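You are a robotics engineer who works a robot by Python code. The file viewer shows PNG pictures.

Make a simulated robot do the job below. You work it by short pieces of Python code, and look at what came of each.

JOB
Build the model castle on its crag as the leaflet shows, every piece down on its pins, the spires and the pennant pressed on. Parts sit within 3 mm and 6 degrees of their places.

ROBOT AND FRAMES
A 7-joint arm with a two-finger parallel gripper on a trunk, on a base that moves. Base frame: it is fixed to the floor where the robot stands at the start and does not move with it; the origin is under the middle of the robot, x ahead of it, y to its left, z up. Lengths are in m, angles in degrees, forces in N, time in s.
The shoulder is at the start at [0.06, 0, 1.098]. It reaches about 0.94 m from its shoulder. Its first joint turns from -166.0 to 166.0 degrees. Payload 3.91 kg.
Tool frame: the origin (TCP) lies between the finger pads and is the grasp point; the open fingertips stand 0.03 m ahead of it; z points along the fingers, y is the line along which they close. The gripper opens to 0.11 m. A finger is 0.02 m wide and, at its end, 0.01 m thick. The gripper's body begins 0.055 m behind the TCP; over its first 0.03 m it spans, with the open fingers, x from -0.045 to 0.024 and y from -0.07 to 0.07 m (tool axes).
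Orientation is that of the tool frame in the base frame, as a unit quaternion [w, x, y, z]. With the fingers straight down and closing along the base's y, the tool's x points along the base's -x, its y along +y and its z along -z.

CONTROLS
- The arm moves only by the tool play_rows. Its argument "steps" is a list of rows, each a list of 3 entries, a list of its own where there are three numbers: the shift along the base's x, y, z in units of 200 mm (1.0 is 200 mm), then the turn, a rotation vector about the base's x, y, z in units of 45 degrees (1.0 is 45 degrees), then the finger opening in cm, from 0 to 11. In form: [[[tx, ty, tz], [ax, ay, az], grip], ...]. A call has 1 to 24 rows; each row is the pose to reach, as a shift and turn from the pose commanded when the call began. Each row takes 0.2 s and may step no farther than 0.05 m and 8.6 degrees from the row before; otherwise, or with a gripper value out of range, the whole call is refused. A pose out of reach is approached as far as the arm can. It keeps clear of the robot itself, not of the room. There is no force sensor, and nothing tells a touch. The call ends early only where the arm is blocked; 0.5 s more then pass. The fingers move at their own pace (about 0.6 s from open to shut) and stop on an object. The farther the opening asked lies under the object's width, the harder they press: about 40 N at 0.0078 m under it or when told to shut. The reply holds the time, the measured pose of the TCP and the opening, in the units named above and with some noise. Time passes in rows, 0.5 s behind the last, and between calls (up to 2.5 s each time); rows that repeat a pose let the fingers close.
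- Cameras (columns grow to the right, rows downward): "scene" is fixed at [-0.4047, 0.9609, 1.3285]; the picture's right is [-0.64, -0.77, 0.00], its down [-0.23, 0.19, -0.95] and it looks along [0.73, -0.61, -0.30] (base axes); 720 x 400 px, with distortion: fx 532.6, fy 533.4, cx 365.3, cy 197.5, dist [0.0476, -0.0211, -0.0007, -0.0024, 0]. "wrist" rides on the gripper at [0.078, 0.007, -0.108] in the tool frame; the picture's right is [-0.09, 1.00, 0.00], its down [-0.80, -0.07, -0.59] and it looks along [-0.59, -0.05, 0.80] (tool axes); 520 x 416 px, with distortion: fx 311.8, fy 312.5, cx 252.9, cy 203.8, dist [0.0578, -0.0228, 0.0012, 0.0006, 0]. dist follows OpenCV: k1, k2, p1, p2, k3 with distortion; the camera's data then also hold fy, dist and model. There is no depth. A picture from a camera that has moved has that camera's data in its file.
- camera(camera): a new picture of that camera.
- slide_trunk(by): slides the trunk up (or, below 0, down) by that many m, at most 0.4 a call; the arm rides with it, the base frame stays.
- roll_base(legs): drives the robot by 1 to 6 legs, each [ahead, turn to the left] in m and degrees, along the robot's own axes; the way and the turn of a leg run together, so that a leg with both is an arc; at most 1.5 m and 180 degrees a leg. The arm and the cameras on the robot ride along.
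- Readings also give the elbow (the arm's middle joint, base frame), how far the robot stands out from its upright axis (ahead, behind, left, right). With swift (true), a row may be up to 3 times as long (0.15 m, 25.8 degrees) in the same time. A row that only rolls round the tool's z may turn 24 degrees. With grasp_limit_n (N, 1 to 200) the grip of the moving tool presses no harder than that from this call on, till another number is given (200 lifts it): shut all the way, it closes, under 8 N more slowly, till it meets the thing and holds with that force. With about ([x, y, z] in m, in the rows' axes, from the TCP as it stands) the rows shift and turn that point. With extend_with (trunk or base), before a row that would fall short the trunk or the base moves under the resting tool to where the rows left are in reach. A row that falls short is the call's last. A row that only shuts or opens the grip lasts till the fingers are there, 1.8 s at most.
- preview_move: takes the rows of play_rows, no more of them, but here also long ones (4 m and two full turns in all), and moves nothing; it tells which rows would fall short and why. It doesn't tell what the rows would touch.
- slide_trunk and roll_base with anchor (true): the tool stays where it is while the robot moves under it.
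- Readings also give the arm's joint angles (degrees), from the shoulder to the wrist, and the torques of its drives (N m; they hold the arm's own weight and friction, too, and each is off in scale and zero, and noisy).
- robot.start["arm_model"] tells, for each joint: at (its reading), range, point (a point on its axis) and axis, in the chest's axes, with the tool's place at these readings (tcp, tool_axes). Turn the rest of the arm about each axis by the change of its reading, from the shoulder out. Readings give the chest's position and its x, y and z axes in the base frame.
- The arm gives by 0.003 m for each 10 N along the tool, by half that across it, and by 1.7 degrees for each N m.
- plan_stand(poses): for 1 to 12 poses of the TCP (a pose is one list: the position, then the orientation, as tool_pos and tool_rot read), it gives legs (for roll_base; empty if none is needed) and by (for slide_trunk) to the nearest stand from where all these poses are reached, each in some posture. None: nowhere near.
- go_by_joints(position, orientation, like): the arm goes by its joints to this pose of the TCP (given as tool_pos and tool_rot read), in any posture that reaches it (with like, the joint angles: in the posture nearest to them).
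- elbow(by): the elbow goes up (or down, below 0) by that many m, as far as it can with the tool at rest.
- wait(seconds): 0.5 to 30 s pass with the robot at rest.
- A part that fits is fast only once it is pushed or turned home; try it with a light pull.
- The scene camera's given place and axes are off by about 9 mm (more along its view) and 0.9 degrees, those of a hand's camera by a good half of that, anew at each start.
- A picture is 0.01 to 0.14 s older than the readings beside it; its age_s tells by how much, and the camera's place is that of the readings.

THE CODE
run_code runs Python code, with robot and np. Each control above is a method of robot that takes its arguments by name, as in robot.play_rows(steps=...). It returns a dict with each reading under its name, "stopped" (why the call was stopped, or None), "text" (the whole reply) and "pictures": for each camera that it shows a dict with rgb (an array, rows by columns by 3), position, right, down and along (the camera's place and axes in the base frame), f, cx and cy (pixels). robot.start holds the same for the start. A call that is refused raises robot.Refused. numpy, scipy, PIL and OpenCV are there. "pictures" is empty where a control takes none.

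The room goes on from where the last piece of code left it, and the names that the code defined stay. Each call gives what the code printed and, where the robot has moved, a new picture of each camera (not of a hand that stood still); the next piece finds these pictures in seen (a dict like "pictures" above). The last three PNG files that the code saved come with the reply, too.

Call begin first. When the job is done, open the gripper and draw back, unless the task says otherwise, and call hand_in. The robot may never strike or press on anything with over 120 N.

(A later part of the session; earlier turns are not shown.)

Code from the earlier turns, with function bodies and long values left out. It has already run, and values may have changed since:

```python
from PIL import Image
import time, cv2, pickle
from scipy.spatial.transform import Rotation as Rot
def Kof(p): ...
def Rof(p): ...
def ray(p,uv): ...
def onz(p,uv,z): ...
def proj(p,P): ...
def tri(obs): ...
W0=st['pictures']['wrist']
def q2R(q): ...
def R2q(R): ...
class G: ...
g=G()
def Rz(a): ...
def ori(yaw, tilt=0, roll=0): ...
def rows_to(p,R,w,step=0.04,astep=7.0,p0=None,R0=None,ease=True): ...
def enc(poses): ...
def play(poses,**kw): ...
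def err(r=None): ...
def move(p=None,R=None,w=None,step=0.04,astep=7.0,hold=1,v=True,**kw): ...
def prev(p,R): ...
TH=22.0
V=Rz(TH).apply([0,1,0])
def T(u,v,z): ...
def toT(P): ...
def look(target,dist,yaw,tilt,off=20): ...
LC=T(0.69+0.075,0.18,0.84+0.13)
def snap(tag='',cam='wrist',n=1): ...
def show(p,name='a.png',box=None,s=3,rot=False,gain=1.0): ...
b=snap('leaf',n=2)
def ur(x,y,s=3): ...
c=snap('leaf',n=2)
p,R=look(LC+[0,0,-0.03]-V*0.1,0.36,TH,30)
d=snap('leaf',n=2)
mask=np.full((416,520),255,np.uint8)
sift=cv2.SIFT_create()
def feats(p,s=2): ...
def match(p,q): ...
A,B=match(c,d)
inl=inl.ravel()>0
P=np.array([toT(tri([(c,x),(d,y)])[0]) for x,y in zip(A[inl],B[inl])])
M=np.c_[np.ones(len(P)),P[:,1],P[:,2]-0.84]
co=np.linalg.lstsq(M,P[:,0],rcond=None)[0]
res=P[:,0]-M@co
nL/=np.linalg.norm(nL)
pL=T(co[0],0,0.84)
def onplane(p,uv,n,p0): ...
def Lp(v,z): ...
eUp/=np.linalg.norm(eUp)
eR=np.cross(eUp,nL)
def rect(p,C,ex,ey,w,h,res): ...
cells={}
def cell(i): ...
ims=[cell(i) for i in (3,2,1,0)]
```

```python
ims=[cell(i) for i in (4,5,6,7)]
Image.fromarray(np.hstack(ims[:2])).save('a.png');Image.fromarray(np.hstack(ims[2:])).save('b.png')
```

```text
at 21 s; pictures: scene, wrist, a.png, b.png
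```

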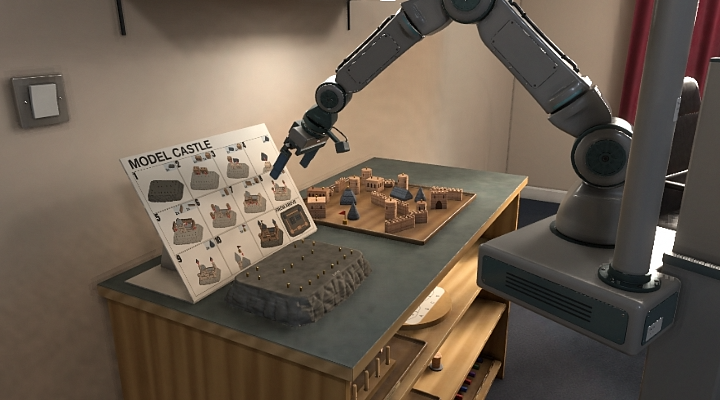

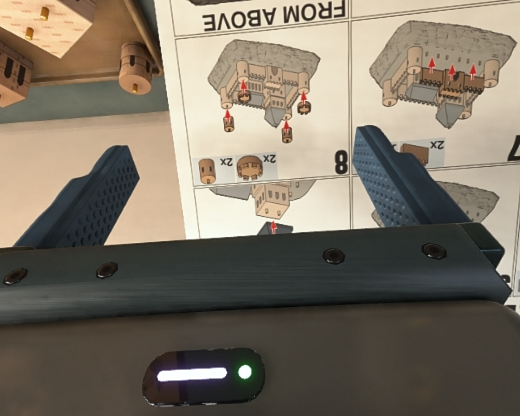

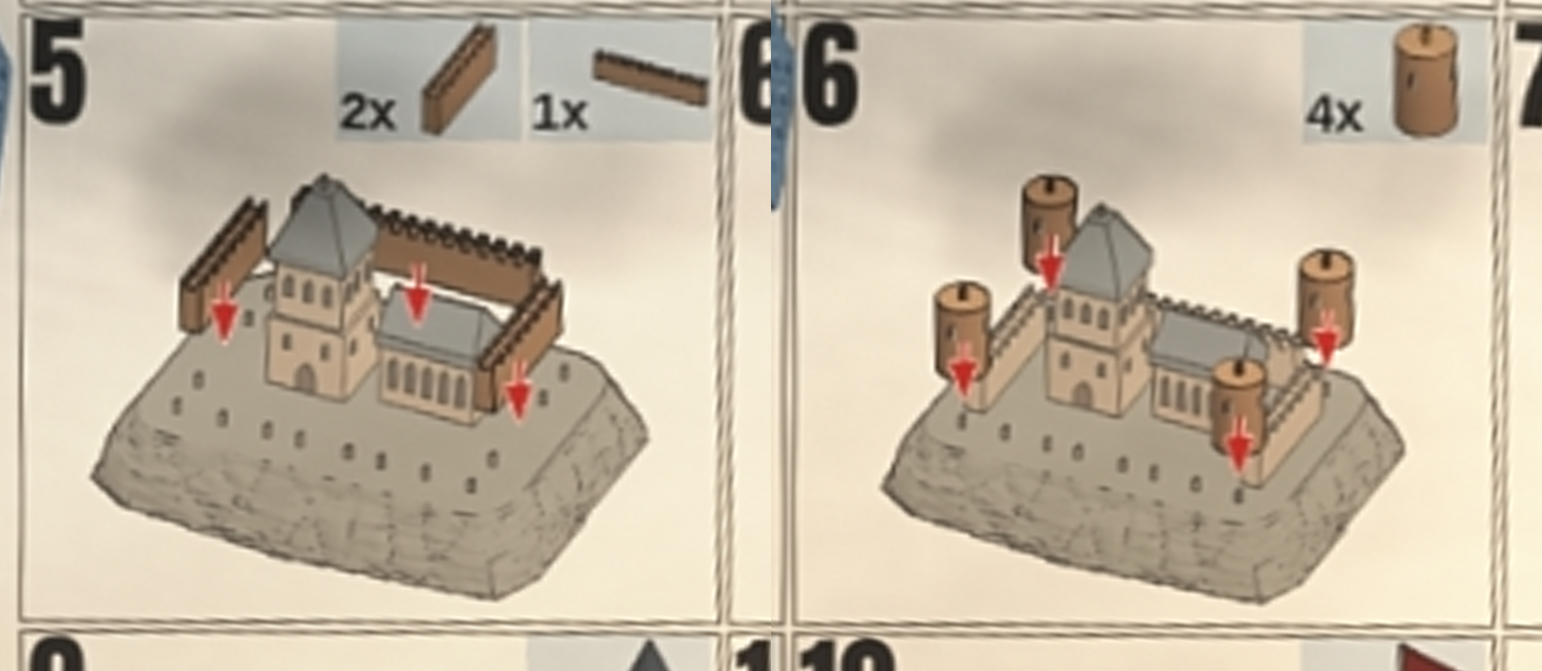

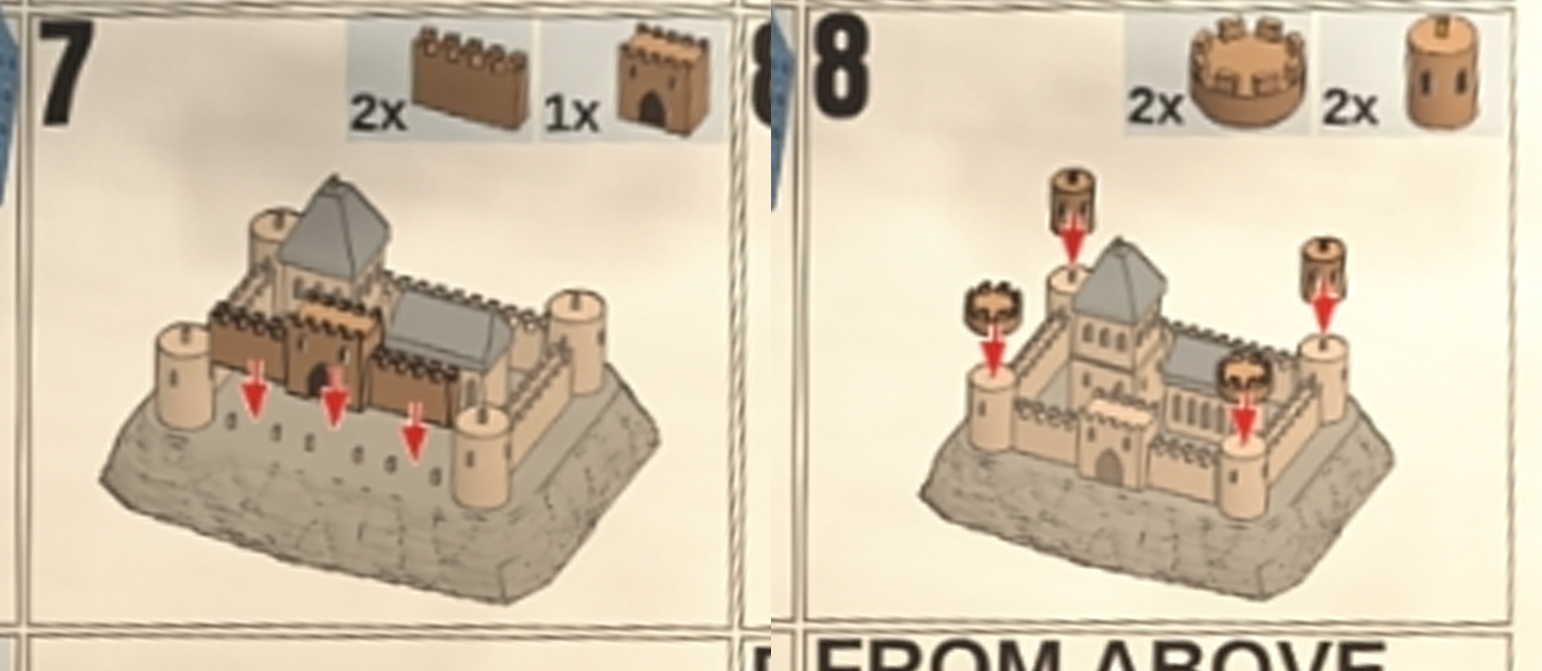

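```python
ims=[cell(i) for i in (11,10,9,8)][::-1]
Image.fromarray(np.hstack(ims[:2])).save('a.png');Image.fromarray(np.hstack(ims[2:])).save('b.png')
```

```text
at 26 s; pictures: scene, wrist, a.png, b.png
```

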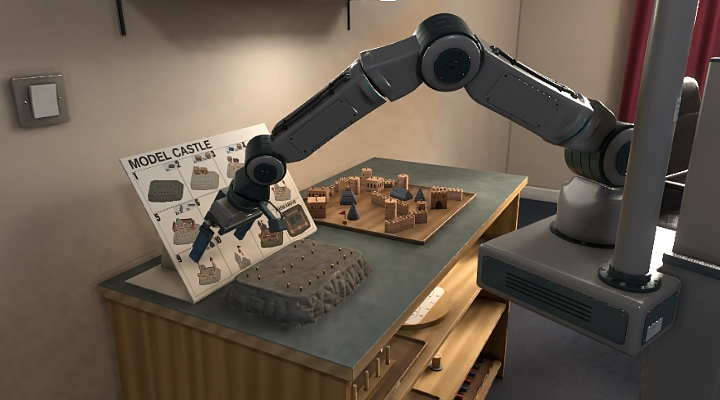

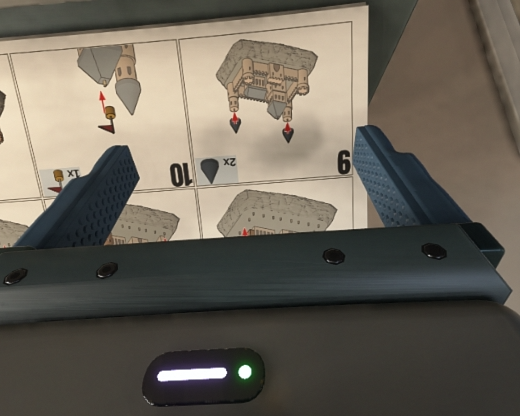

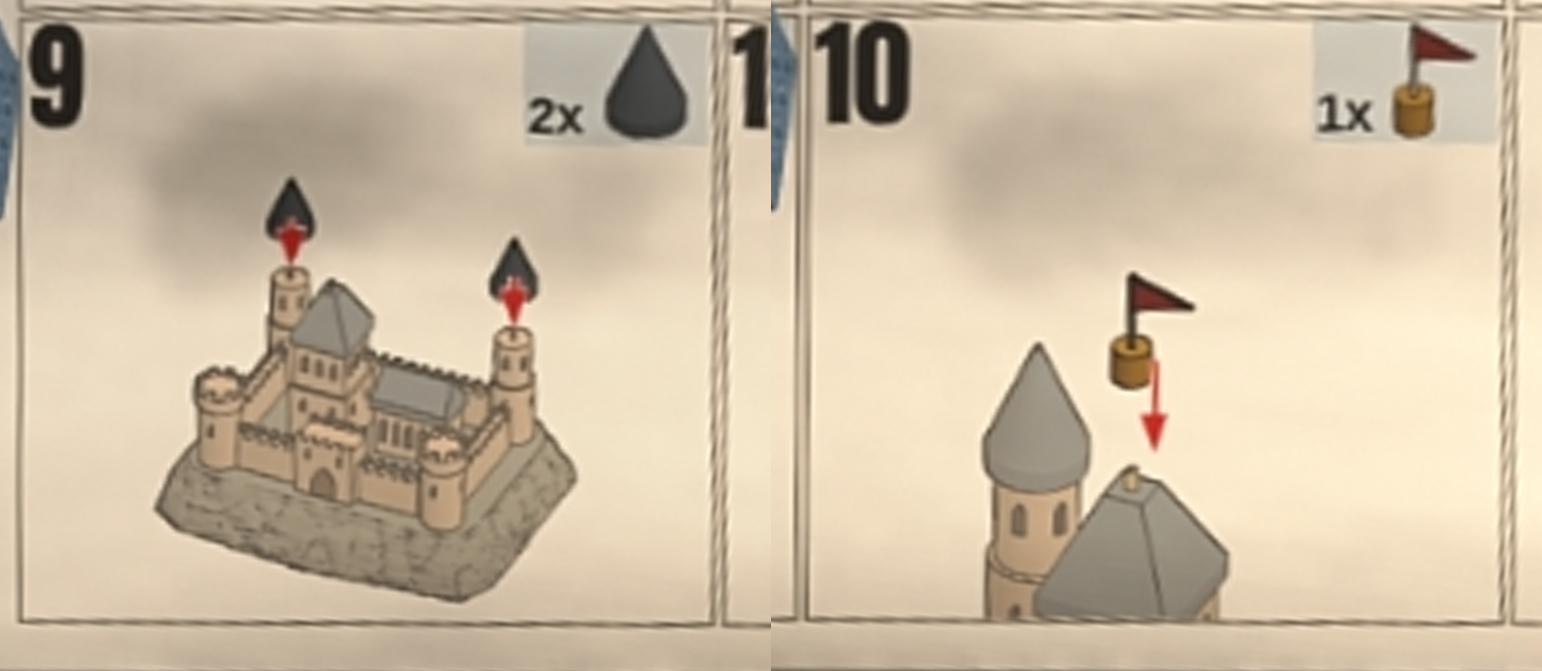

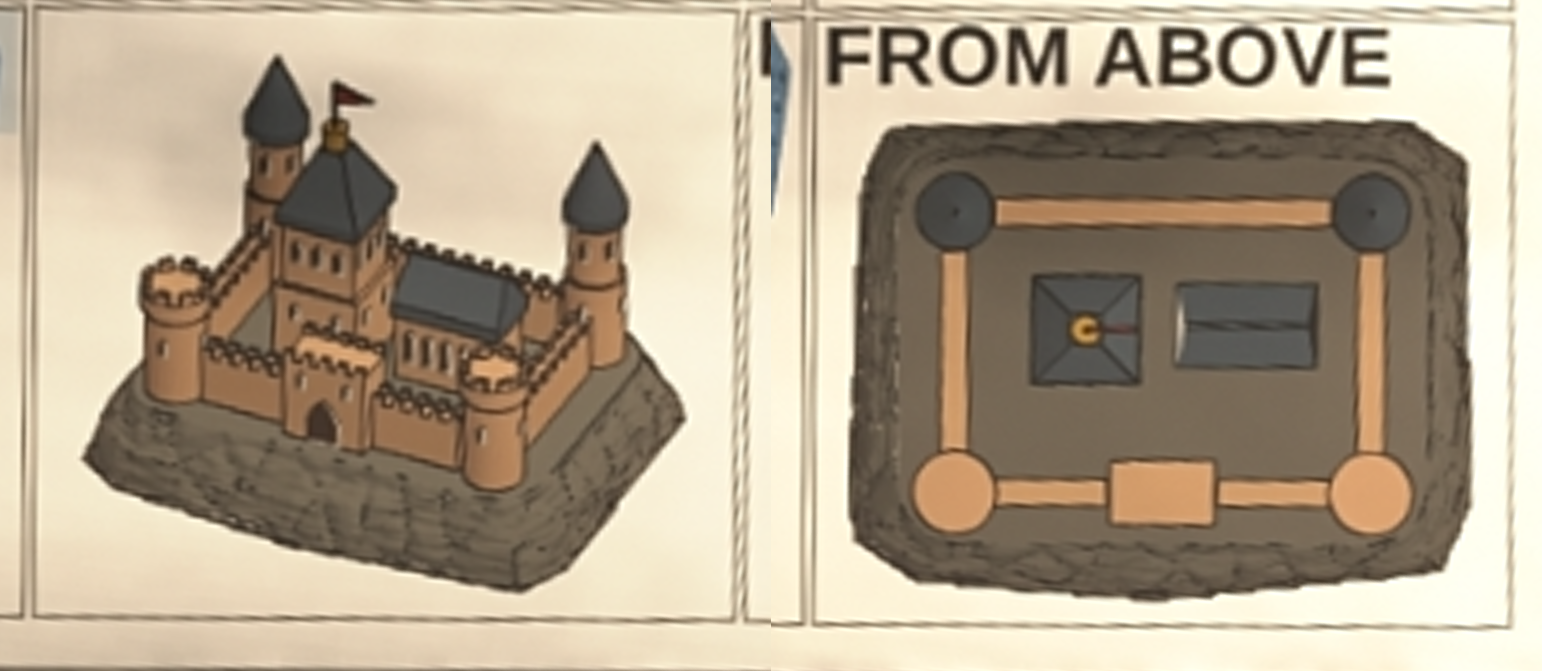

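```python
move(g.p+T(-0.06,0,0.06),v=False)
CC=T(0.58,0.215,0.855)
p,R=look(CC,0.30,TH,-10,off=18); print(toT(p)); move(p,R,hold=3); a=snap('crag',n=2); show(a,rot=True)
```

```text
[0.5963 0.208  1.0322]
at [0.4737 0.4188 1.034 ] err mm/deg [-1.27  2.56  1.82] [-0.28 -0.    0.01] w 0.1101 J [-49.0, 43.6, -8.7, 71.5, 9.7, 75.0, 16.9]
at 29 s; pictures: scene, wrist, a.png
```

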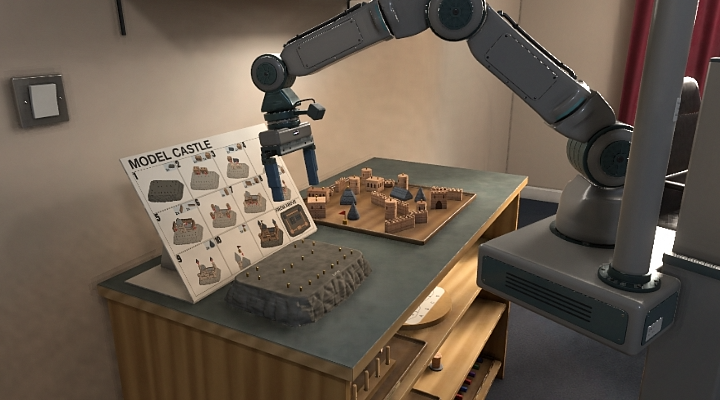

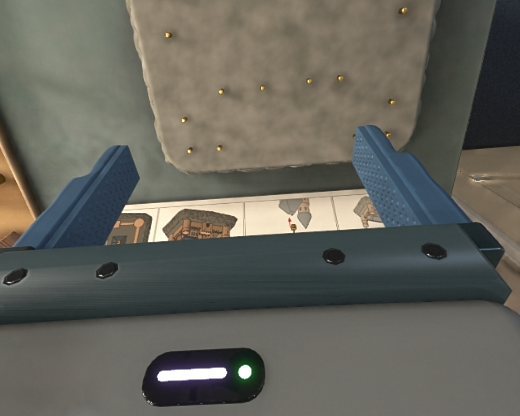

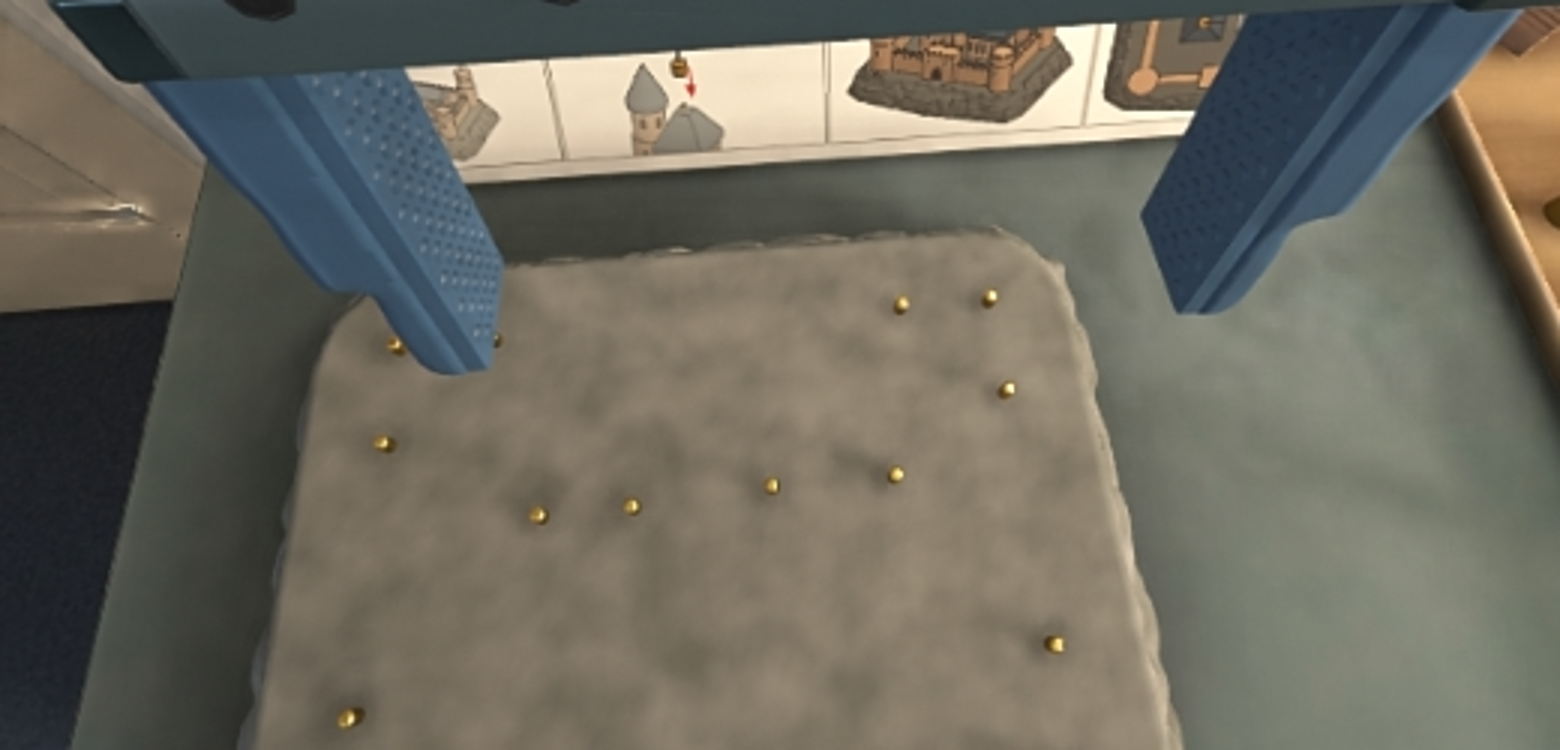

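```python
CC=T(0.55,0.215,0.855)
views=[(0,0,0.30),(0,15,0.30),(0,-20,0.28),(-45,0,0.28),(-90,0,0.28),(-90,15,0.27),(-90,-15,0.27),(-45,-12,0.25),(0,0,0.24),(45,0,0.28),(90,0,0.28),(90,15,0.27),(90,-15,0.27),(135,0,0.28),(170,0,0.28),(170,-15,0.27)]
cal=[]
for dy,tl,ds in views:
    p,R=look(CC,ds,TH+dy,tl,off=20); r=move(p,R,hold=4); cal.append(snap('crag',n=2))
def sheet(ps,name='a.png',nc=3,s=1.0,box=(0,0,520,250)):
    ims=[np.array(show(p,'/tmp/x.png',box=box,s=s,rot=True)) for p in ps]
    while len(ims)%nc: ims.append(np.zeros_like(ims[0]))
    Image.fromarray(np.vstack([np.hstack(ims[i:i+nc]) for i in range(0,len(ims),nc)])).save(name)
sheet(cal)
```

```text
at [0.4088 0.3911 1.0304] err mm/deg [-0.42  1.43  1.49] [-0.04  0.22  0.01] w 0.1101 J [-55.6, 29.8, -10.0, 96.8, 6.3, 54.0, 21.2]
at [0.3683 0.3759 1.0178] err mm/deg [0.04 2.78 1.19] [-0.23 -0.03  0.07] w 0.1101 J [-67.3, 21.1, -15.8, 115.3, -4.3, 31.5, 34.5]
at [0.4633 0.4143 1.0059] err mm/deg [-2.44  1.79 -0.94] [ 0.07 -0.16  0.12] w 0.1101 J [-46.4, 49.2, -5.8, 66.9, 11.0, 83.1, 16.6]
at [0.4101 0.4068 1.0104] err mm/deg [-0.22  0.92  0.29] [ 0.27  0.18 -0.18] w 0.1101 J [-62.6, 33.5, -18.7, 95.3, 13.1, 53.2, 62.2]
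at [0.4157 0.4206 1.0113] err mm/deg [-0.57  1.37  1.19] [ 0.16  0.03 -0.14] w 0.1101 J [-70.5, 37.6, -30.3, 91.7, 21.9, 56.6, 101.4]
at [0.4029 0.4527 0.9932] err mm/deg [-0.7   2.13  1.16] [ 0.09 -0.32 -0.17] w 0.1101 J [-78.6, 47.3, -35.0, 81.2, 12.9, 65.5, 113.6]
at [0.4324 0.3825 1.0006] err mm/deg [0.54 1.86 1.14] [-0.17 -0.06  0.04] w 0.1101 J [-56.5, 32.4, -21.5, 101.0, 34.6, 49.3, 83.5]
at [0.4434 0.3923 0.9805] err mm/deg [-0.81  0.81 -0.21] [0.03 0.05 0.04] w 0.1101 J [-50.4, 39.6, -12.9, 89.4, 22.1, 59.4, 50.4]
at [0.4278 0.3989 0.9719] err mm/deg [-0.45  1.54 -0.63] [0.   0.   0.15] w 0.1101 J [-53.6, 36.7, -8.7, 95.3, 6.9, 48.6, 19.9]
at [0.429  0.3875 1.0106] err mm/deg [0.09 1.21 0.49] [ 0.13 -0.19 -0.16] w 0.1101 J [-44.7, 32.1, 2.4, 95.7, -1.7, 52.1, -19.2]
at [0.4419 0.3915 1.0101] err mm/deg [-0.66 -0.03 -0.01] [-0.09  0.06 -0.08] w 0.1101 J [-36.3, 34.6, 13.4, 92.4, -9.3, 54.1, -59.0]
at [0.4537 0.3614 0.9915] err mm/deg [-1.52  1.22 -0.54] [ 0.07 -0.06 -0.22] w 0.1101 J [-20.5, 34.1, 22.2, 100.2, 3.1, 43.3, -75.3]
at [0.4273 0.4306 1.0001] err mm/deg [0.34 0.48 0.64] [ 0.09 -0.32 -0.17] w 0.1101 J [-50.3, 41.2, 6.0, 82.3, -18.2, 66.0, -47.9]
at [0.4481 0.406  1.0106] err mm/deg [-0.4   1.12  0.49] [-0.11  0.02  0.04] w 0.1101 J [-30.8, 37.5, 22.8, 89.1, -16.3, 56.6, -98.6]
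at [0.4455 0.4157 1.0108] err mm/deg [ 0.17 -0.22  0.69] [ 0.01 -0.11 -0.18] w 0.1101 J [-26.7, 40.1, 31.1, 87.6, -22.9, 58.8, -127.9]
at [0.4034 0.4083 1.001 ] err mm/deg [-1.22  1.04  1.54] [ 0.    0.45 -0.07] w 0.1101 J [-36.0, 30.2, 22.7, 105.5, -34.0, 40.2, -111.8]
at 61 s; pictures: scene, wrist, x.png, a.png
```

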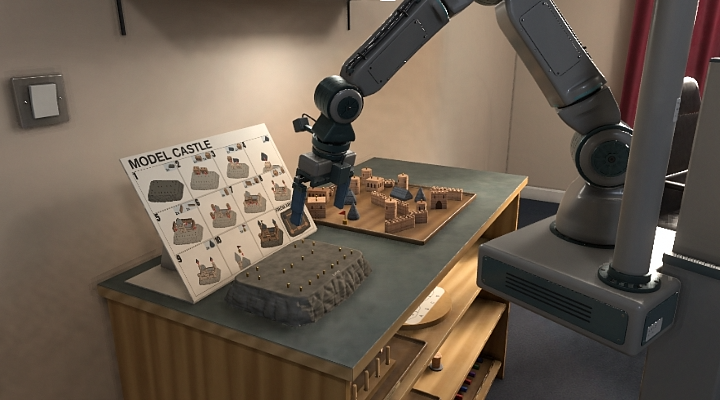

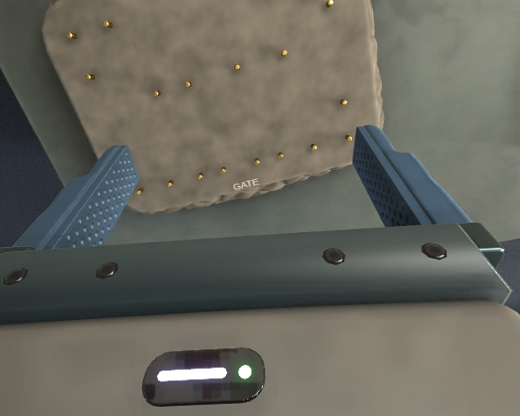

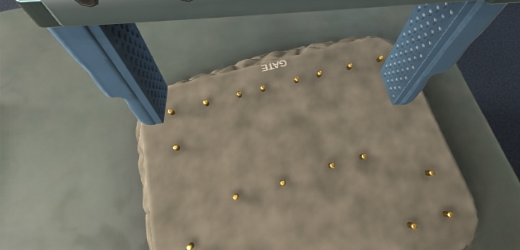

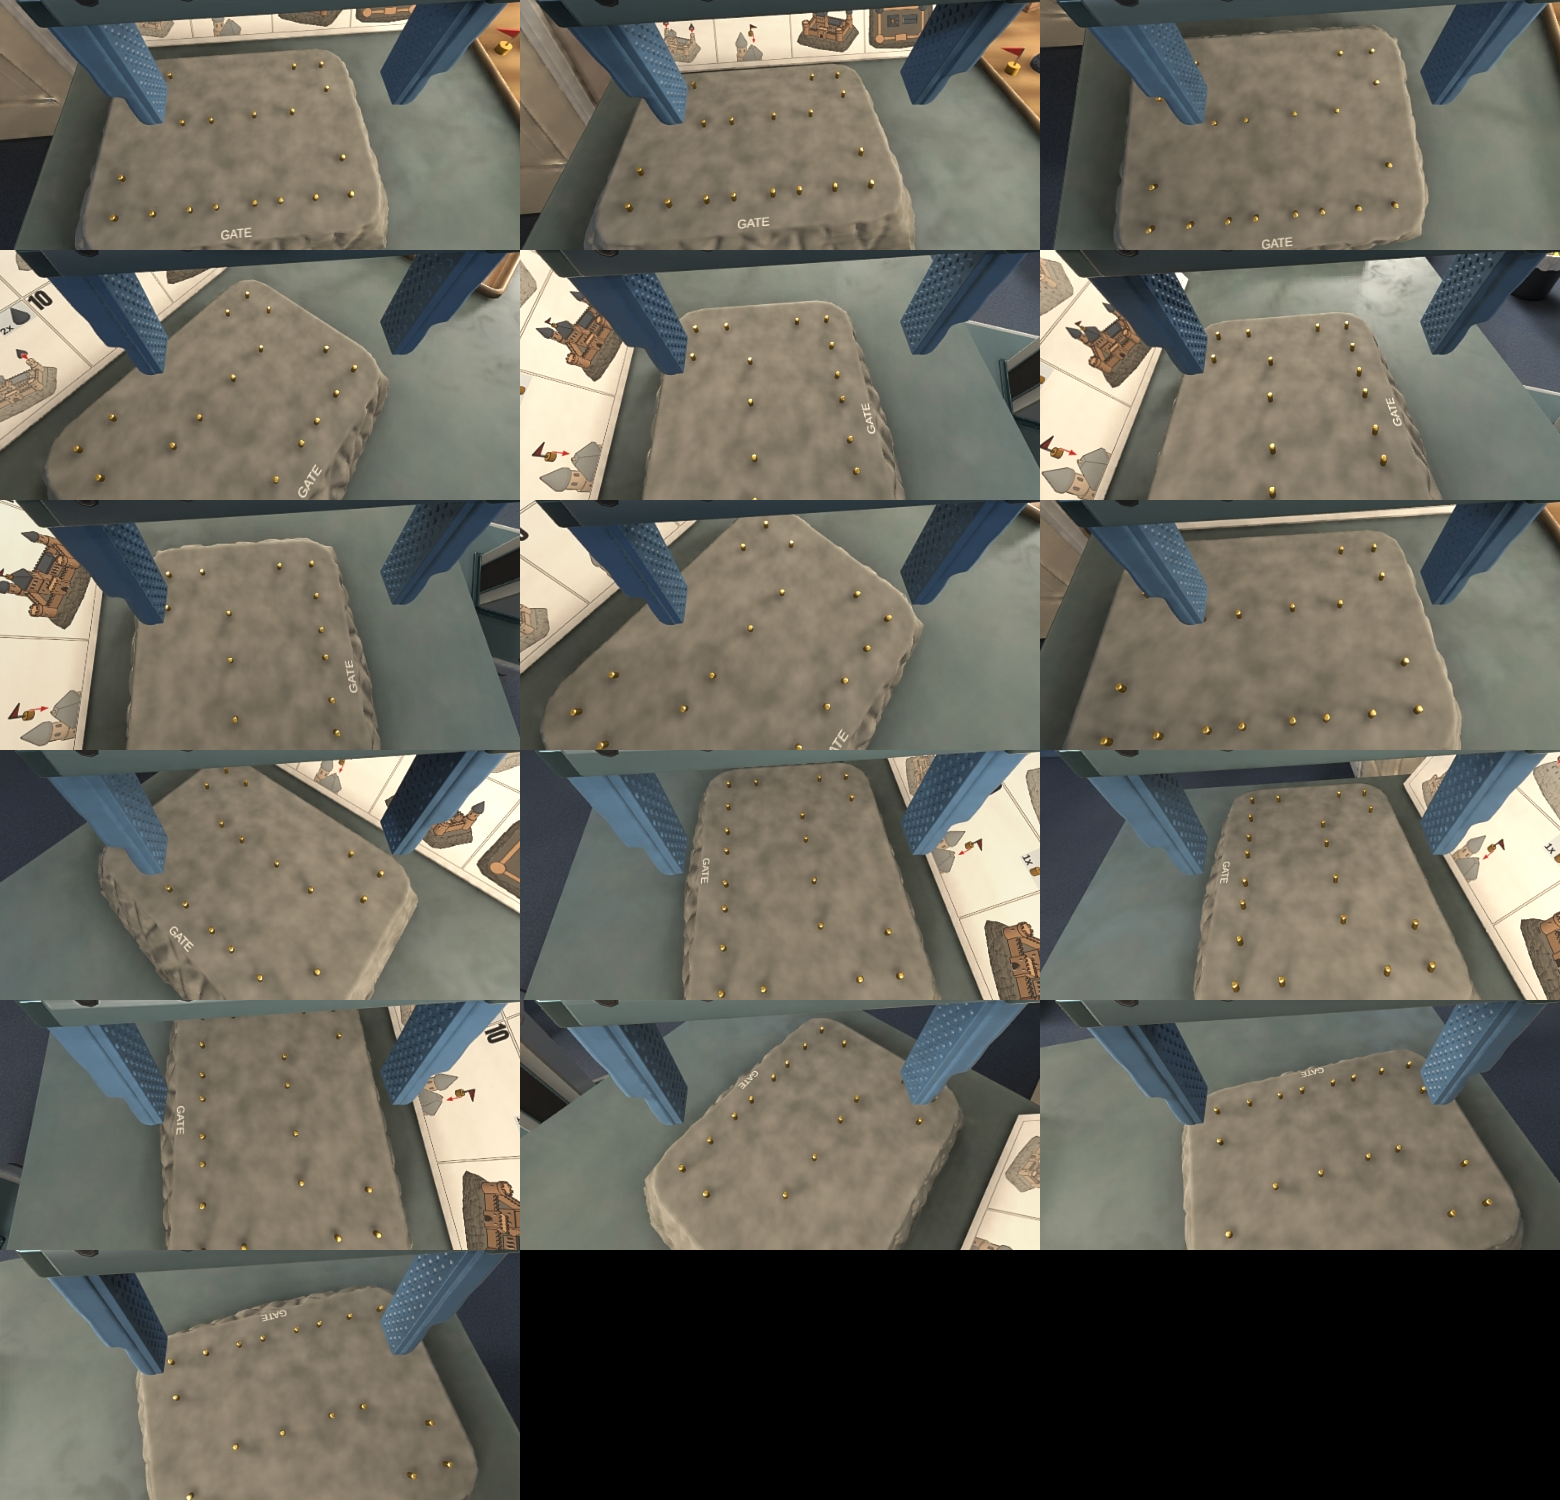

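```python
from scipy import ndimage as ndi
def show(p,name='a.png',box=None,s=3,rot=False,gain=1.0):
    a=p['rgb'] if isinstance(p,dict) else p
    if gain!=1: a=np.clip(255*(a/255.)**(1/gain),0,255).astype(np.uint8)
    im=Image.fromarray(a)
    if box is None: box=(0,0,520,250) if a.shape[1]==520 else (0,0,a.shape[1],a.shape[0])
    im=im.crop(box); im=im.resize((int(im.width*s),int(im.height*s)),Image.BICUBIC)
    if rot: im=im.rotate(180)
    if name: im.save(name)
    return im
def sheet(ps,name='a.png',nc=3,s=1.0,box=(0,0,520,250)):
    ims=[np.array(show(p,None,box=box,s=s,rot=True)) for p in ps]; tile(ims,name,nc)
def tile(ims,name='a.png',nc=3):
    ims=list(ims)
    while len(ims)%nc: ims.append(np.zeros_like(ims[0]))
    Image.fromarray(np.vstack([np.hstack(ims[i:i+nc]) for i in range(0,len(ims),nc)])).save(name)
def pinblobs(p):
    a=p['rgb'].astype(float); s=(0.5*(a[...,0]+a[...,1])-a[...,2])/(a[...,0]*.5+a[...,1]*.5+15)
    s=ndi.gaussian_filter(s,1.0); d=s-ndi.median_filter(s,21)
    lab,n=ndi.label((d>0.10)&(mask>0)); out=[]
    for i in range(1,n+1):
        m=lab==i
        if 8<m.sum()<200: 
            y,x=ndi.center_of_mass(d*m); out.append((x,y))
    return np.array(out)
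bl=[pinblobs(p) for p in cal]; print([len(b) for b in bl])
ims=[]
for k in (0,1,5,8,10,15):
    for x,y in bl[k][2:12]:
        ims.append(cv2.resize(cv2.getRectSubPix(cal[k]['rgb'],(19,19),(x,y)),(152,152),interpolation=cv2.INTER_CUBIC))
tile(ims,'a.png',10)
print(toT(onz(cal[0],bl[0],0.857)))
print(toT(onz(cal[15],bl[15],0.857)))
```

```text
[22, 33, 20, 18, 24, 23, 23, 16, 17, 21, 26, 27, 20, 17, 18, 18]
[[ 0.4972  0.3311  0.857 ]
 [ 0.4972  0.3018  0.857 ]
 [ 0.4971  0.2731  0.857 ]
 [ 0.4972  0.2521  0.857 ]
 [ 0.4971  0.2211  0.857 ]
 [ 0.497   0.2001  0.857 ]
 [ 0.4969  0.1712  0.857 ]
 [ 0.4966  0.1423  0.857 ]
 [ 0.5265  0.3309  0.857 ]
 [ 0.5255  0.1423  0.857 ]
 [ 0.5707  0.2843  0.857 ]
 [ 0.5456 -0.0272  0.857 ]
 [ 0.5707  0.2576  0.857 ]
 [ 0.5725  0.2168  0.857 ]
 [ 0.5724  0.18    0.857 ]
 [ 0.5935  0.1423  0.857 ]
 [ 0.6237  0.3009  0.857 ]
 [ 0.6232  0.1709  0.857 ]
 [ 0.6229  0.1422  0.857 ]
 [ 0.6242 -0.0539  0.857 ]
 [ 0.647  -0.076   0.857 ]
 [ 0.689   0.0552  0.857 ]]
[[0.6051 0.1506 0.857 ]
 [0.6351 0.311  0.857 ]
 [0.635  0.3403 0.857 ]
 [0.5832 0.1884 0.857 ]
 [0.5833 0.2256 0.857 ]
 [0.6056 0.3403 0.857 ]
 [0.5813 0.2671 0.857 ]
 [0.5813 0.294  0.857 ]
 [0.5361 0.1504 0.857 ]
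 [0.5067 0.1502 0.857 ]
 [0.5067 0.1796 0.857 ]
 [0.5068 0.2086 0.857 ]
 [0.5069 0.2298 0.857 ]
 [0.5069 0.2607 0.857 ]
 [0.5069 0.2819 0.857 ]
 [0.5332 0.4031 0.857 ]
 [0.507  0.3109 0.857 ]
 [0.5068 0.3395 0.857 ]]
at 61 s; pictures: a.png
```

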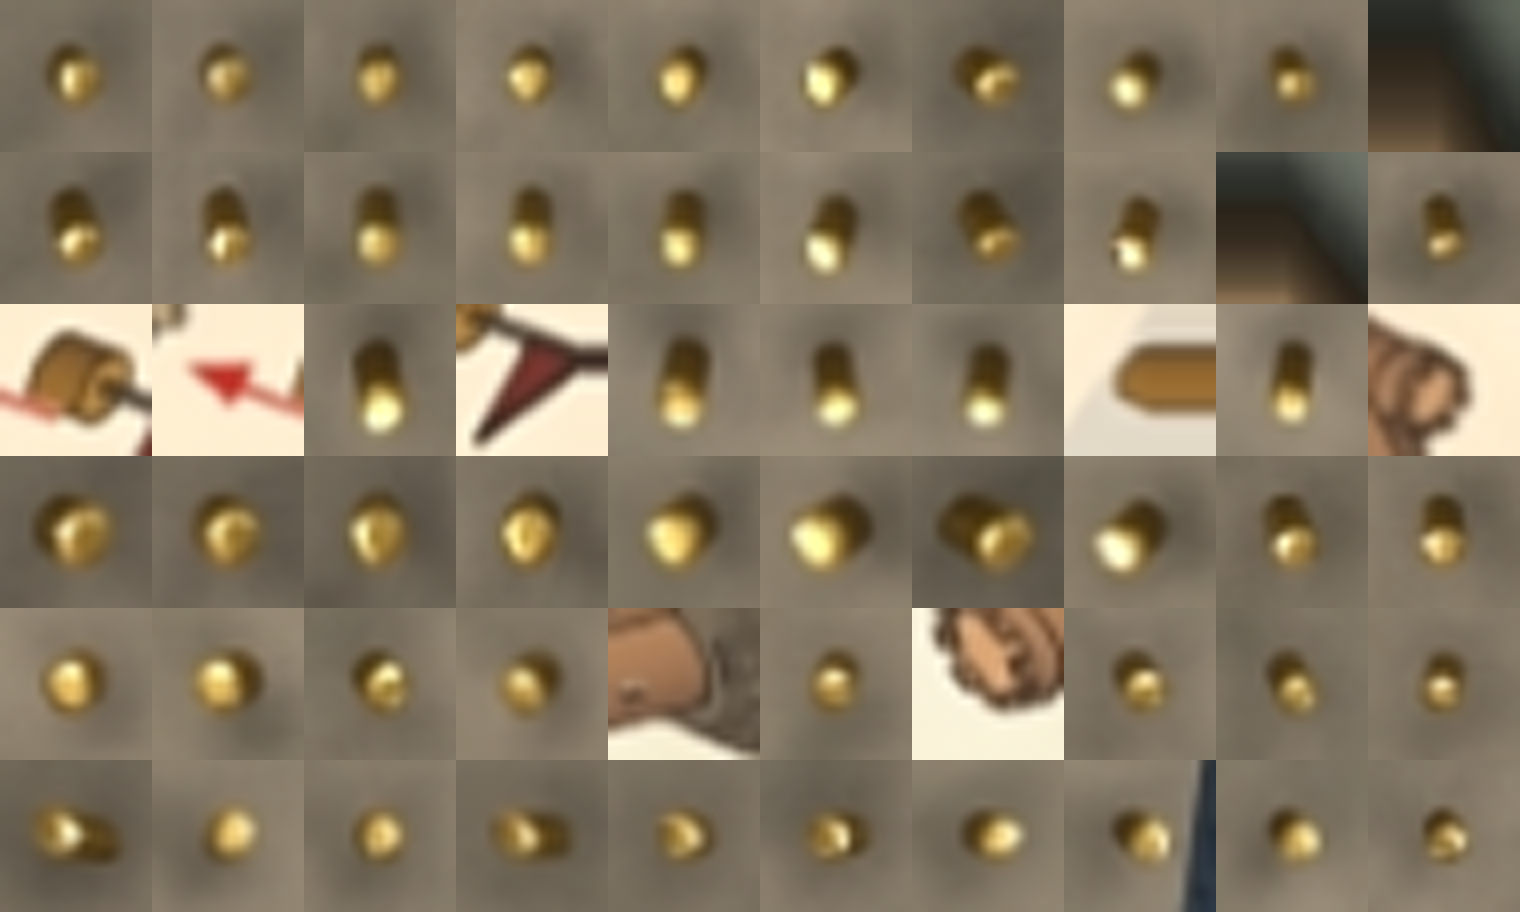

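```python
from scipy.optimize import least_squares
P0=np.array([T(u+0.005,v+0.004,0.857) for u,v in [(.4972,.3311),(.4972,.3018),(.4971,.2731),(.4972,.2521),(.4971,.2211),(.497,.2001),(.4969,.1712),(.4966,.1423),(.5265,.3309),(.5255,.1423),(.5707,.2843),(.5707,.2576),(.5725,.2168),(.5724,.18),(.5935,.1423),(.6237,.3009),(.6232,.1709),(.6229,.1422),(.5945,.331),(.624,.331)]])
pnames=['TFL','WFL1','WFL2','G1','G2','WFR1','WFR2','TFR','WL1','WR1','K1','K2','H1','H2','WR2','WB1','WB2','TBR','WL2','TBL']
obs=[]
for k,(p,b) in enumerate(zip(cal,bl)):
    W=onz(p,b,0.857); D=W[:,None,:2]-P0[None,:,:2]; d=np.linalg.norm(D,axis=2); j=d.argmin(1); ok=d.min(1)<0.012
    off=np.median(D[np.arange(len(b)),j][ok],0); d=np.linalg.norm(D-off,axis=2); j=d.argmin(1); ok=d.min(1)<0.004
    md=ndi.distance_transform_edt(mask>0)
    for i in np.where(ok)[0]:
        if md[int(b[i][1]),int(b[i][0])]>4 and b[i][1]>6: obs.append((k,j[i],*b[i]))
obs=np.array(obs); print(len(obs))
# nominal mount from the given data
def orth(M):
    u,s,vt=np.linalg.svd(M);return u@vt
Rn=Rot.from_matrix([q2R(p['tool_rot']).as_matrix().T@orth(Rof(p)) for p in g.log if p['cam']=='wrist']).mean()
tn_all=np.array([(Rot.from_matrix(orth(Rof(p)))*Rn.inv()).inv().apply(p['position']-np.array(p['tool_pos'])) for p in g.log]); tn=tn_all.mean(0)
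print(Rn.as_matrix().T,tn,tn_all.std(0))
def toolpose(p):
    R=Rot.from_matrix(orth(Rof(p)))*Rn.inv(); return p['position']-R.apply(tn),R
K0=Kof(W0);D0=np.array(W0['dist'])
def pc(c):
    x=c[...,0]/c[...,2]; y=c[...,1]/c[...,2]; k1,k2,p1,p2,k3=D0; r2=x*x+y*y; f=1+k1*r2+k2*r2*r2
    return np.stack([(x*f+2*p1*x*y+p2*(r2+2*x*x))*K0[0,0]+K0[0,2],(y*f+p1*(r2+2*y*y)+2*p2*x*y)*K0[1,1]+K0[1,2]],-1)
def BA(poses,obs,P0,sp=0.0006,sr=0.15,spx=0.25):
    n=len(poses); tp=np.array([a for a,b in poses]); tR=Rot.concatenate([b for a,b in poses]); ki=obs[:,0].astype(int); ji=obs[:,1].astype(int)
    def f(x,full=False):
        he=x[:6]; d=x[6:6+6*n].reshape(n,6); P=P0+x[6+6*n:].reshape(-1,3)*1e-3
        R=Rot.from_rotvec(np.radians(d[:,3:]))*tR; t=tp+d[:,:3]*1e-3
        Rc=R*Rot.from_rotvec(np.radians(he[3:]))*Rn; tc=t+R.apply(tn+he[:3]*1e-3)
        e=pc(Rc[ki].inv().apply(P[ji]-tc[ki]))-obs[:,2:]
        if full: return he,d,P,e
        return np.r_[e.ravel()/spx,(d[:,:3]*1e-3/sp).ravel(),(d[:,3:]/sr).ravel()]
    s=least_squares(f,np.zeros(6+6*n+P0.size),loss='soft_l1',f_scale=2)
    cov=np.linalg.inv(s.jac.T@s.jac)
    return f(s.x,True)+(s.cost,np.sqrt(np.diag(cov))[:6])
for nm,poses in [('read',[toolpose(p) for p in cal]),('cmd',[(p['cmd_p'],p['cmd_R']) for p in cal])]:
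    he,d,P,e,cost,sd=BA(poses,obs,P0); print(nm,'he',he,'sd',sd,'cost',cost,'px',e.std(0),'pose sd',d.std(0)); print(np.round(d,2))
    if nm=='read': print(np.c_[toT(P)*1000].round(1)); HE=he; PIN=P
```

```text
254
[[-0.0877  0.9961  0.0003]
 [-0.8005 -0.0703 -0.5951]
 [-0.5928 -0.0525  0.8036]] [ 0.0787  0.0057 -0.1089] [0.0012 0.0015 0.0009]
read he [-1.4248  5.2548 -5.4672  0.0195 -0.842  -0.1314] sd [1.101  0.5419 3.2609 0.0616 0.065  0.2872] cost 101.57741692482892 px [0.1258 0.1574] pose sd [0.6178 0.572  0.6023 0.0804 0.1107 0.0501]
[[-0.35 -0.4   0.74 -0.02  0.12  0.06]
 [ 0.1  -0.13 -0.14 -0.09  0.25  0.03]
 [-0.3  -0.05 -0.64  0.02 -0.1  -0.02]
 [-0.05  0.58 -0.19 -0.13 -0.09  0.04]
 [-0.5  -1.54  0.64 -0.07 -0.08 -0.08]
 [ 0.77  0.34 -0.54  0.06  0.01 -0.02]
 [-0.96 -0.49  0.36 -0.03 -0.03  0.05]
 [ 0.12  0.17 -0.39 -0.08 -0.19 -0.02]
 [-0.    0.53  0.41  0.01  0.18 -0.02]
 [ 0.13  0.56 -1.24  0.08  0.02  0.05]
 [-1.06  0.6  -0.31  0.05  0.1   0.1 ]
 [ 1.08 -0.19  1.38 -0.04 -0.05 -0.05]
 [-0.02 -0.5  -0.15  0.02  0.04 -0.01]
 [ 0.2   0.29  0.08  0.06  0.04 -0.03]
 [ 1.31 -0.69 -0.1   0.01 -0.1   0.03]
 [-0.18  0.42  0.25  0.22 -0.06 -0.08]]
[[500.9 334.5 868.2]
 [500.9 305.6 868.3]
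 [500.9 277.2 868.3]
 [500.9 256.5 868.3]
 [500.9 226.1 868.2]
 [500.9 205.3 868.4]
 [500.9 177.  868.2]
 [500.8 148.2 867.9]
 [529.7 334.5 868.2]
 [529.6 148.2 867.8]
 [573.8 288.9 868.3]
 [573.9 262.6 868. ]
 [575.8 222.1 868.1]
 [575.8 185.7 867.9]
 [597.4 148.3 867.7]
 [626.4 305.5 868.3]
 [626.4 177.  867.8]
 [626.3 148.3 867.9]
 [597.6 334.4 868.2]
 [626.4 334.3 868.1]]
cmd he [-4.7618  6.6849  2.4927 -0.0081 -0.7973  0.0912] sd [1.0932 0.5309 3.2748 0.0615 0.0643 0.2877] cost 101.16526088222572 px [0.1268 0.1596] pose sd [0.538  0.457  0.5606 0.0904 0.0968 0.1055]
[[ 0.51  0.5  -0.49  0.07  0.12  0.09]
 [ 0.39  0.27  0.96 -0.2   0.13  0.14]
 [-0.87  0.65 -1.08  0.08 -0.1   0.18]
 [-0.42 -0.39  0.17 -0.03  0.01 -0.13]
 [-0.43  0.33  0.05  0.19 -0.03 -0.09]
 [ 0.11  1.05 -0.19  0.07 -0.06 -0.15]
 [ 0.09 -0.6   1.33 -0.06 -0.21  0.01]
 [-0.4  -0.11 -0.04 -0.12 -0.11  0.07]
 [ 0.43  0.05 -0.08 -0.05  0.11  0.17]
 [ 0.37 -0.22 -0.37  0.07 -0.05 -0.02]
 [ 0.37 -0.18 -0.7  -0.05 -0.02 -0.07]
 [-0.27  0.19 -0.1  -0.06 -0.01 -0.04]
 [ 0.8  -0.43  0.41  0.03 -0.11 -0.03]
 [ 0.06  0.    0.08  0.06  0.04  0.1 ]
 [ 0.18 -0.23  0.15  0.    0.03 -0.11]
 [-1.32 -0.7   0.15  0.01  0.14 -0.08]]
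at 61 s; pictures: none, as the robot has not moved
```

```python
for p in g.log[::2]:
    R=Rot.from_matrix(orth(Rof(p)))*Rn.inv(); t=p['position']-R.apply([0.078,0.007,-0.108])
    print(p['id'],'cam-read',((t-p['tool_pos'])*1e3).round(1),'cam-cmd',((t-p['cmd_p'])*1e3).round(1),'read-cmd',((p['tool_pos']-p['cmd_p'])*1e3).round(1),'rot cam-cmd',np.degrees((R*p['cmd_R'].inv()).as_rotvec()).round(2),'cam-read',np.degrees((R*q2R(p['tool_rot']).inv()).as_rotvec()).round(2))
for i in range(8):
    r=robot.wait(seconds=0.5); q=robot.camera(camera='wrist')['pictures']['wrist']
    print(r['tool_pos'],r['tool_rot'],q['position'],q['along'],r['chest position'],r['robot x, y, heading'],pinblobs(q)[:8].mean(0))
```

```text
0 cam-read [ 0.4 -2.8 -0.6] cam-cmd [ 0.2 -3.2  2. ] read-cmd [-0.3 -0.4  2.5] rot cam-cmd [ 0.04 -0.02 -0.16] cam-read [-0.06 -0.05 -0.09]
2 cam-read [-1.5 -2.  -0.2] cam-cmd [-0.8 -0.3  1.5] read-cmd [0.7 1.7 1.7] rot cam-cmd [ 0.    0.05 -0.15] cam-read [ 0.   -0.1   0.12]
4 cam-read [-1.8 -2.3  1. ] cam-cmd [-2.9 -2.1  3.9] read-cmd [-1.1  0.1  2.8] rot cam-cmd [ 0.06  0.19 -0.18] cam-read [0.06 0.04 0.1 ]
6 cam-read [-0.9 -2.5  0.1] cam-cmd [-1.4 -2.4  1.8] read-cmd [-0.6  0.2  1.7] rot cam-cmd [ 0.14 -0.06 -0.14] cam-read [ 0.01 -0.1   0.05]
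8 cam-read [ 0.1 -2.5  2.1] cam-cmd [-2.6 -2.3  1. ] read-cmd [-2.7  0.3 -1.1] rot cam-cmd [ 0.21 -0.07 -0.21] cam-read [ 0.08 -0.11 -0.03]
10 cam-read [-1.  -1.4  1.1] cam-cmd [-0.6 -2.   0.7] read-cmd [ 0.4 -0.7 -0.4] rot cam-cmd [ 0.11 -0.02 -0.14] cam-read [-0.02 -0.06  0.04]
12 cam-read [-0.8 -1.7  1.2] cam-cmd [-2.  -2.7  1.5] read-cmd [-1.2 -1.   0.3] rot cam-cmd [ 0.19 -0.03 -0.13] cam-read [ 0.06 -0.07  0.06]
14 cam-read [-0.6 -2.5  2.2] cam-cmd [-3.3  0.3  2.1] read-cmd [-2.7  2.8 -0.1] rot cam-cmd [ 0.12  0.01 -0.21] cam-read [-0.01 -0.02 -0.02]
16 cam-read [-0.7 -2.6  1.3] cam-cmd [-0.7 -0.9 -1.1] read-cmd [-0.   1.6 -2.4] rot cam-cmd [ 0.07 -0.05 -0.23] cam-read [-0.06 -0.09 -0.04]
18 cam-read [-0.1 -1.1 -1.1] cam-cmd [-0.5  0.3  0.4] read-cmd [-0.4  1.4  1.5] rot cam-cmd [ 0.07  0.17 -0.04] cam-read [ 0.11 -0.05 -0.05]
20 cam-read [ 0.3 -1.4  1.7] cam-cmd [-2.2  0.4  0.7] read-cmd [-2.4  1.8 -0.9] rot cam-cmd [-0.03 -0.06  0.12] cam-read [-0.1  0.1  0. ]
22 cam-read [-0.5  0.2 -0.6] cam-cmd [-1.1  1.6  0.6] read-cmd [-0.6  1.4  1.2] rot cam-cmd [ 0.31  0.13 -0.14] cam-read [0.15 0.1  0.  ]
24 cam-read [-0.8 -2.2  0.8] cam-cmd [-0.2 -0.3  2. ] read-cmd [0.5 1.9 1.1] rot cam-cmd [-0.14 -0.17 -0.14] cam-read [ 0.03 -0.11 -0.19]
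26 cam-read [-0.3 -2.5  0.1] cam-cmd [-0.7 -0.9 -0.5] read-cmd [-0.4  1.5 -0.6] rot cam-cmd [-0.03 -0.01  0.12] cam-read [-0.03 -0.01 -0.03]
28 cam-read [ 0.8 -1.6  0.6] cam-cmd [ 0.2 -1.6  0.6] read-cmd [-0.7 -0.  -0. ] rot cam-cmd [-0.11 -0.1  -0.27] cam-read [-0.02 -0.16 -0.19]
30 cam-read [-1.2 -1.2  0.8] cam-cmd [-0.9 -0.7  1.4] read-cmd [0.3 0.5 0.6] rot cam-cmd [ 0.06 -0.3  -0.12] cam-read [-0.02  0.02  0.05]
32 cam-read [-2.7  0.2  0.8] cam-cmd [-2.5  0.   1.5] read-cmd [ 0.2 -0.2  0.7] rot cam-cmd [-0.06 -0.01 -0.24] cam-read [-0.07  0.1  -0.06]
[0.4034, 0.4083, 1.0011] [-0.014, 0.987, 0.103, 0.126] [0.4513 0.4082 1.1245] [-0.3741 -0.0247 -0.927 ] [-0.0007, 0.0007, 1.0975] [0.0033, 0.0016, 0.2] [182.6943  54.1083]
[0.4033, 0.4084, 1.0011] [-0.014, 0.987, 0.103, 0.126] [0.4513 0.4083 1.1245] [-0.3741 -0.0247 -0.927 ] [-0.0007, 0.0007, 1.0975] [0.0033, 0.0016, 0.2] [182.6341  54.1667]
[0.4033, 0.4084, 1.0011] [-0.014, 0.987, 0.103, 0.126] [0.4513 0.4083 1.1245] [-0.3741 -0.0247 -0.927 ] [-0.0007, 0.0007, 1.0975] [0.0033, 0.0016, 0.2] [182.6216  54.1528]
[0.4033, 0.4084, 1.0011] [-0.014, 0.987, 0.103, 0.126] [0.4513 0.4083 1.1245] [-0.3741 -0.0248 -0.927 ] [-0.0007, 0.0007, 1.0975] [0.0033, 0.0016, 0.2] [182.6541  54.1619]
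[0.4033, 0.4084, 1.0011] [-0.014, 0.987, 0.103, 0.126] [0.4513 0.4083 1.1245] [-0.374  -0.0248 -0.927 ] [-0.0007, 0.0007, 1.0975] [0.0033, 0.0016, 0.2] [182.6472  54.1749]
[0.4033, 0.4084, 1.0011] [-0.014, 0.987, 0.103, 0.126] [0.4513 0.4083 1.1245] [-0.3741 -0.0247 -0.927 ] [-0.0007, 0.0007, 1.0975] [0.0033, 0.0016, 0.2] [182.6433  54.1505]
[0.4033, 0.4084, 1.0011] [-0.014, 0.987, 0.103, 0.126] [0.4513 0.4083 1.1245] [-0.3741 -0.0248 -0.927 ] [-0.0007, 0.0007, 1.0975] [0.0033, 0.0016, 0.2] [182.6933  54.1072]
[0.4033, 0.4084, 1.0011] [-0.014, 0.987, 0.103, 0.126] [0.4513 0.4083 1.1245] [-0.3741 -0.0248 -0.927 ] [-0.0007, 0.0007, 1.0975] [0.0033, 0.0016, 0.2] [182.6648  54.147 ]
at 65 s; pictures: scene, wrist
```

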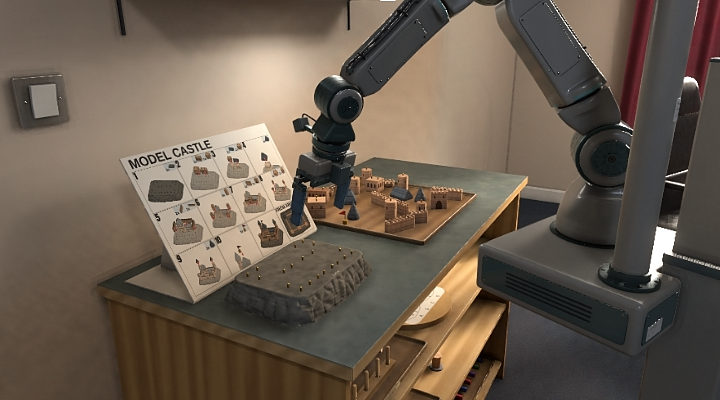

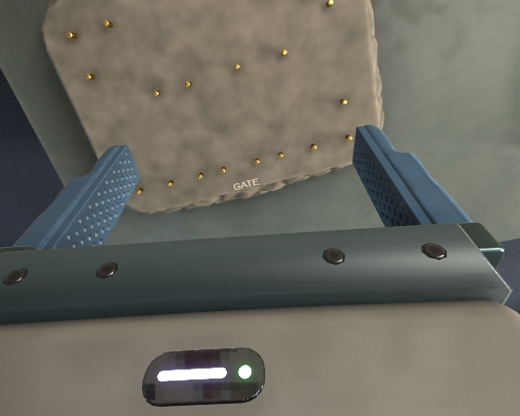

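```python
p,R=look(T(0.55,0.215,0.866),0.28,TH,0,off=20); move(p+[0,0,0.02],ori(TH+90)); move(p+T(0.0,0,0),R,hold=3)
fing=[]
for w in (11,8,6,4,2,0):
    move(w=w,hold=5,v=False); fing.append(snap('fing',n=3)); print(w,g.last['width'])
move(w=11,hold=4,v=False)
tile([np.array(show(p,None,box=(100,90,420,250),s=2.4,gain=1.4)) for p in fing],'a.png',2)
```

```text
at [0.416  0.395  1.0409] err mm/deg [ 0.44  2.77 -0.21] [-0.1   0.06  0.02] w 0.1101 J [-38.1, 30.0, 13.4, 94.5, -7.9, 56.5, -57.9]
at [0.4157 0.3929 1.021 ] err mm/deg [ 0.14  0.67 -0.11] [-0.02  0.11  0.01] w 0.1101 J [-53.7, 31.0, -7.8, 96.0, 5.1, 53.4, 21.8]
11 0.1101
8 0.0799
6 0.0599
4 0.0399
2 0.0201
0 0.0002
at 82 s; pictures: scene, wrist, a.png
```

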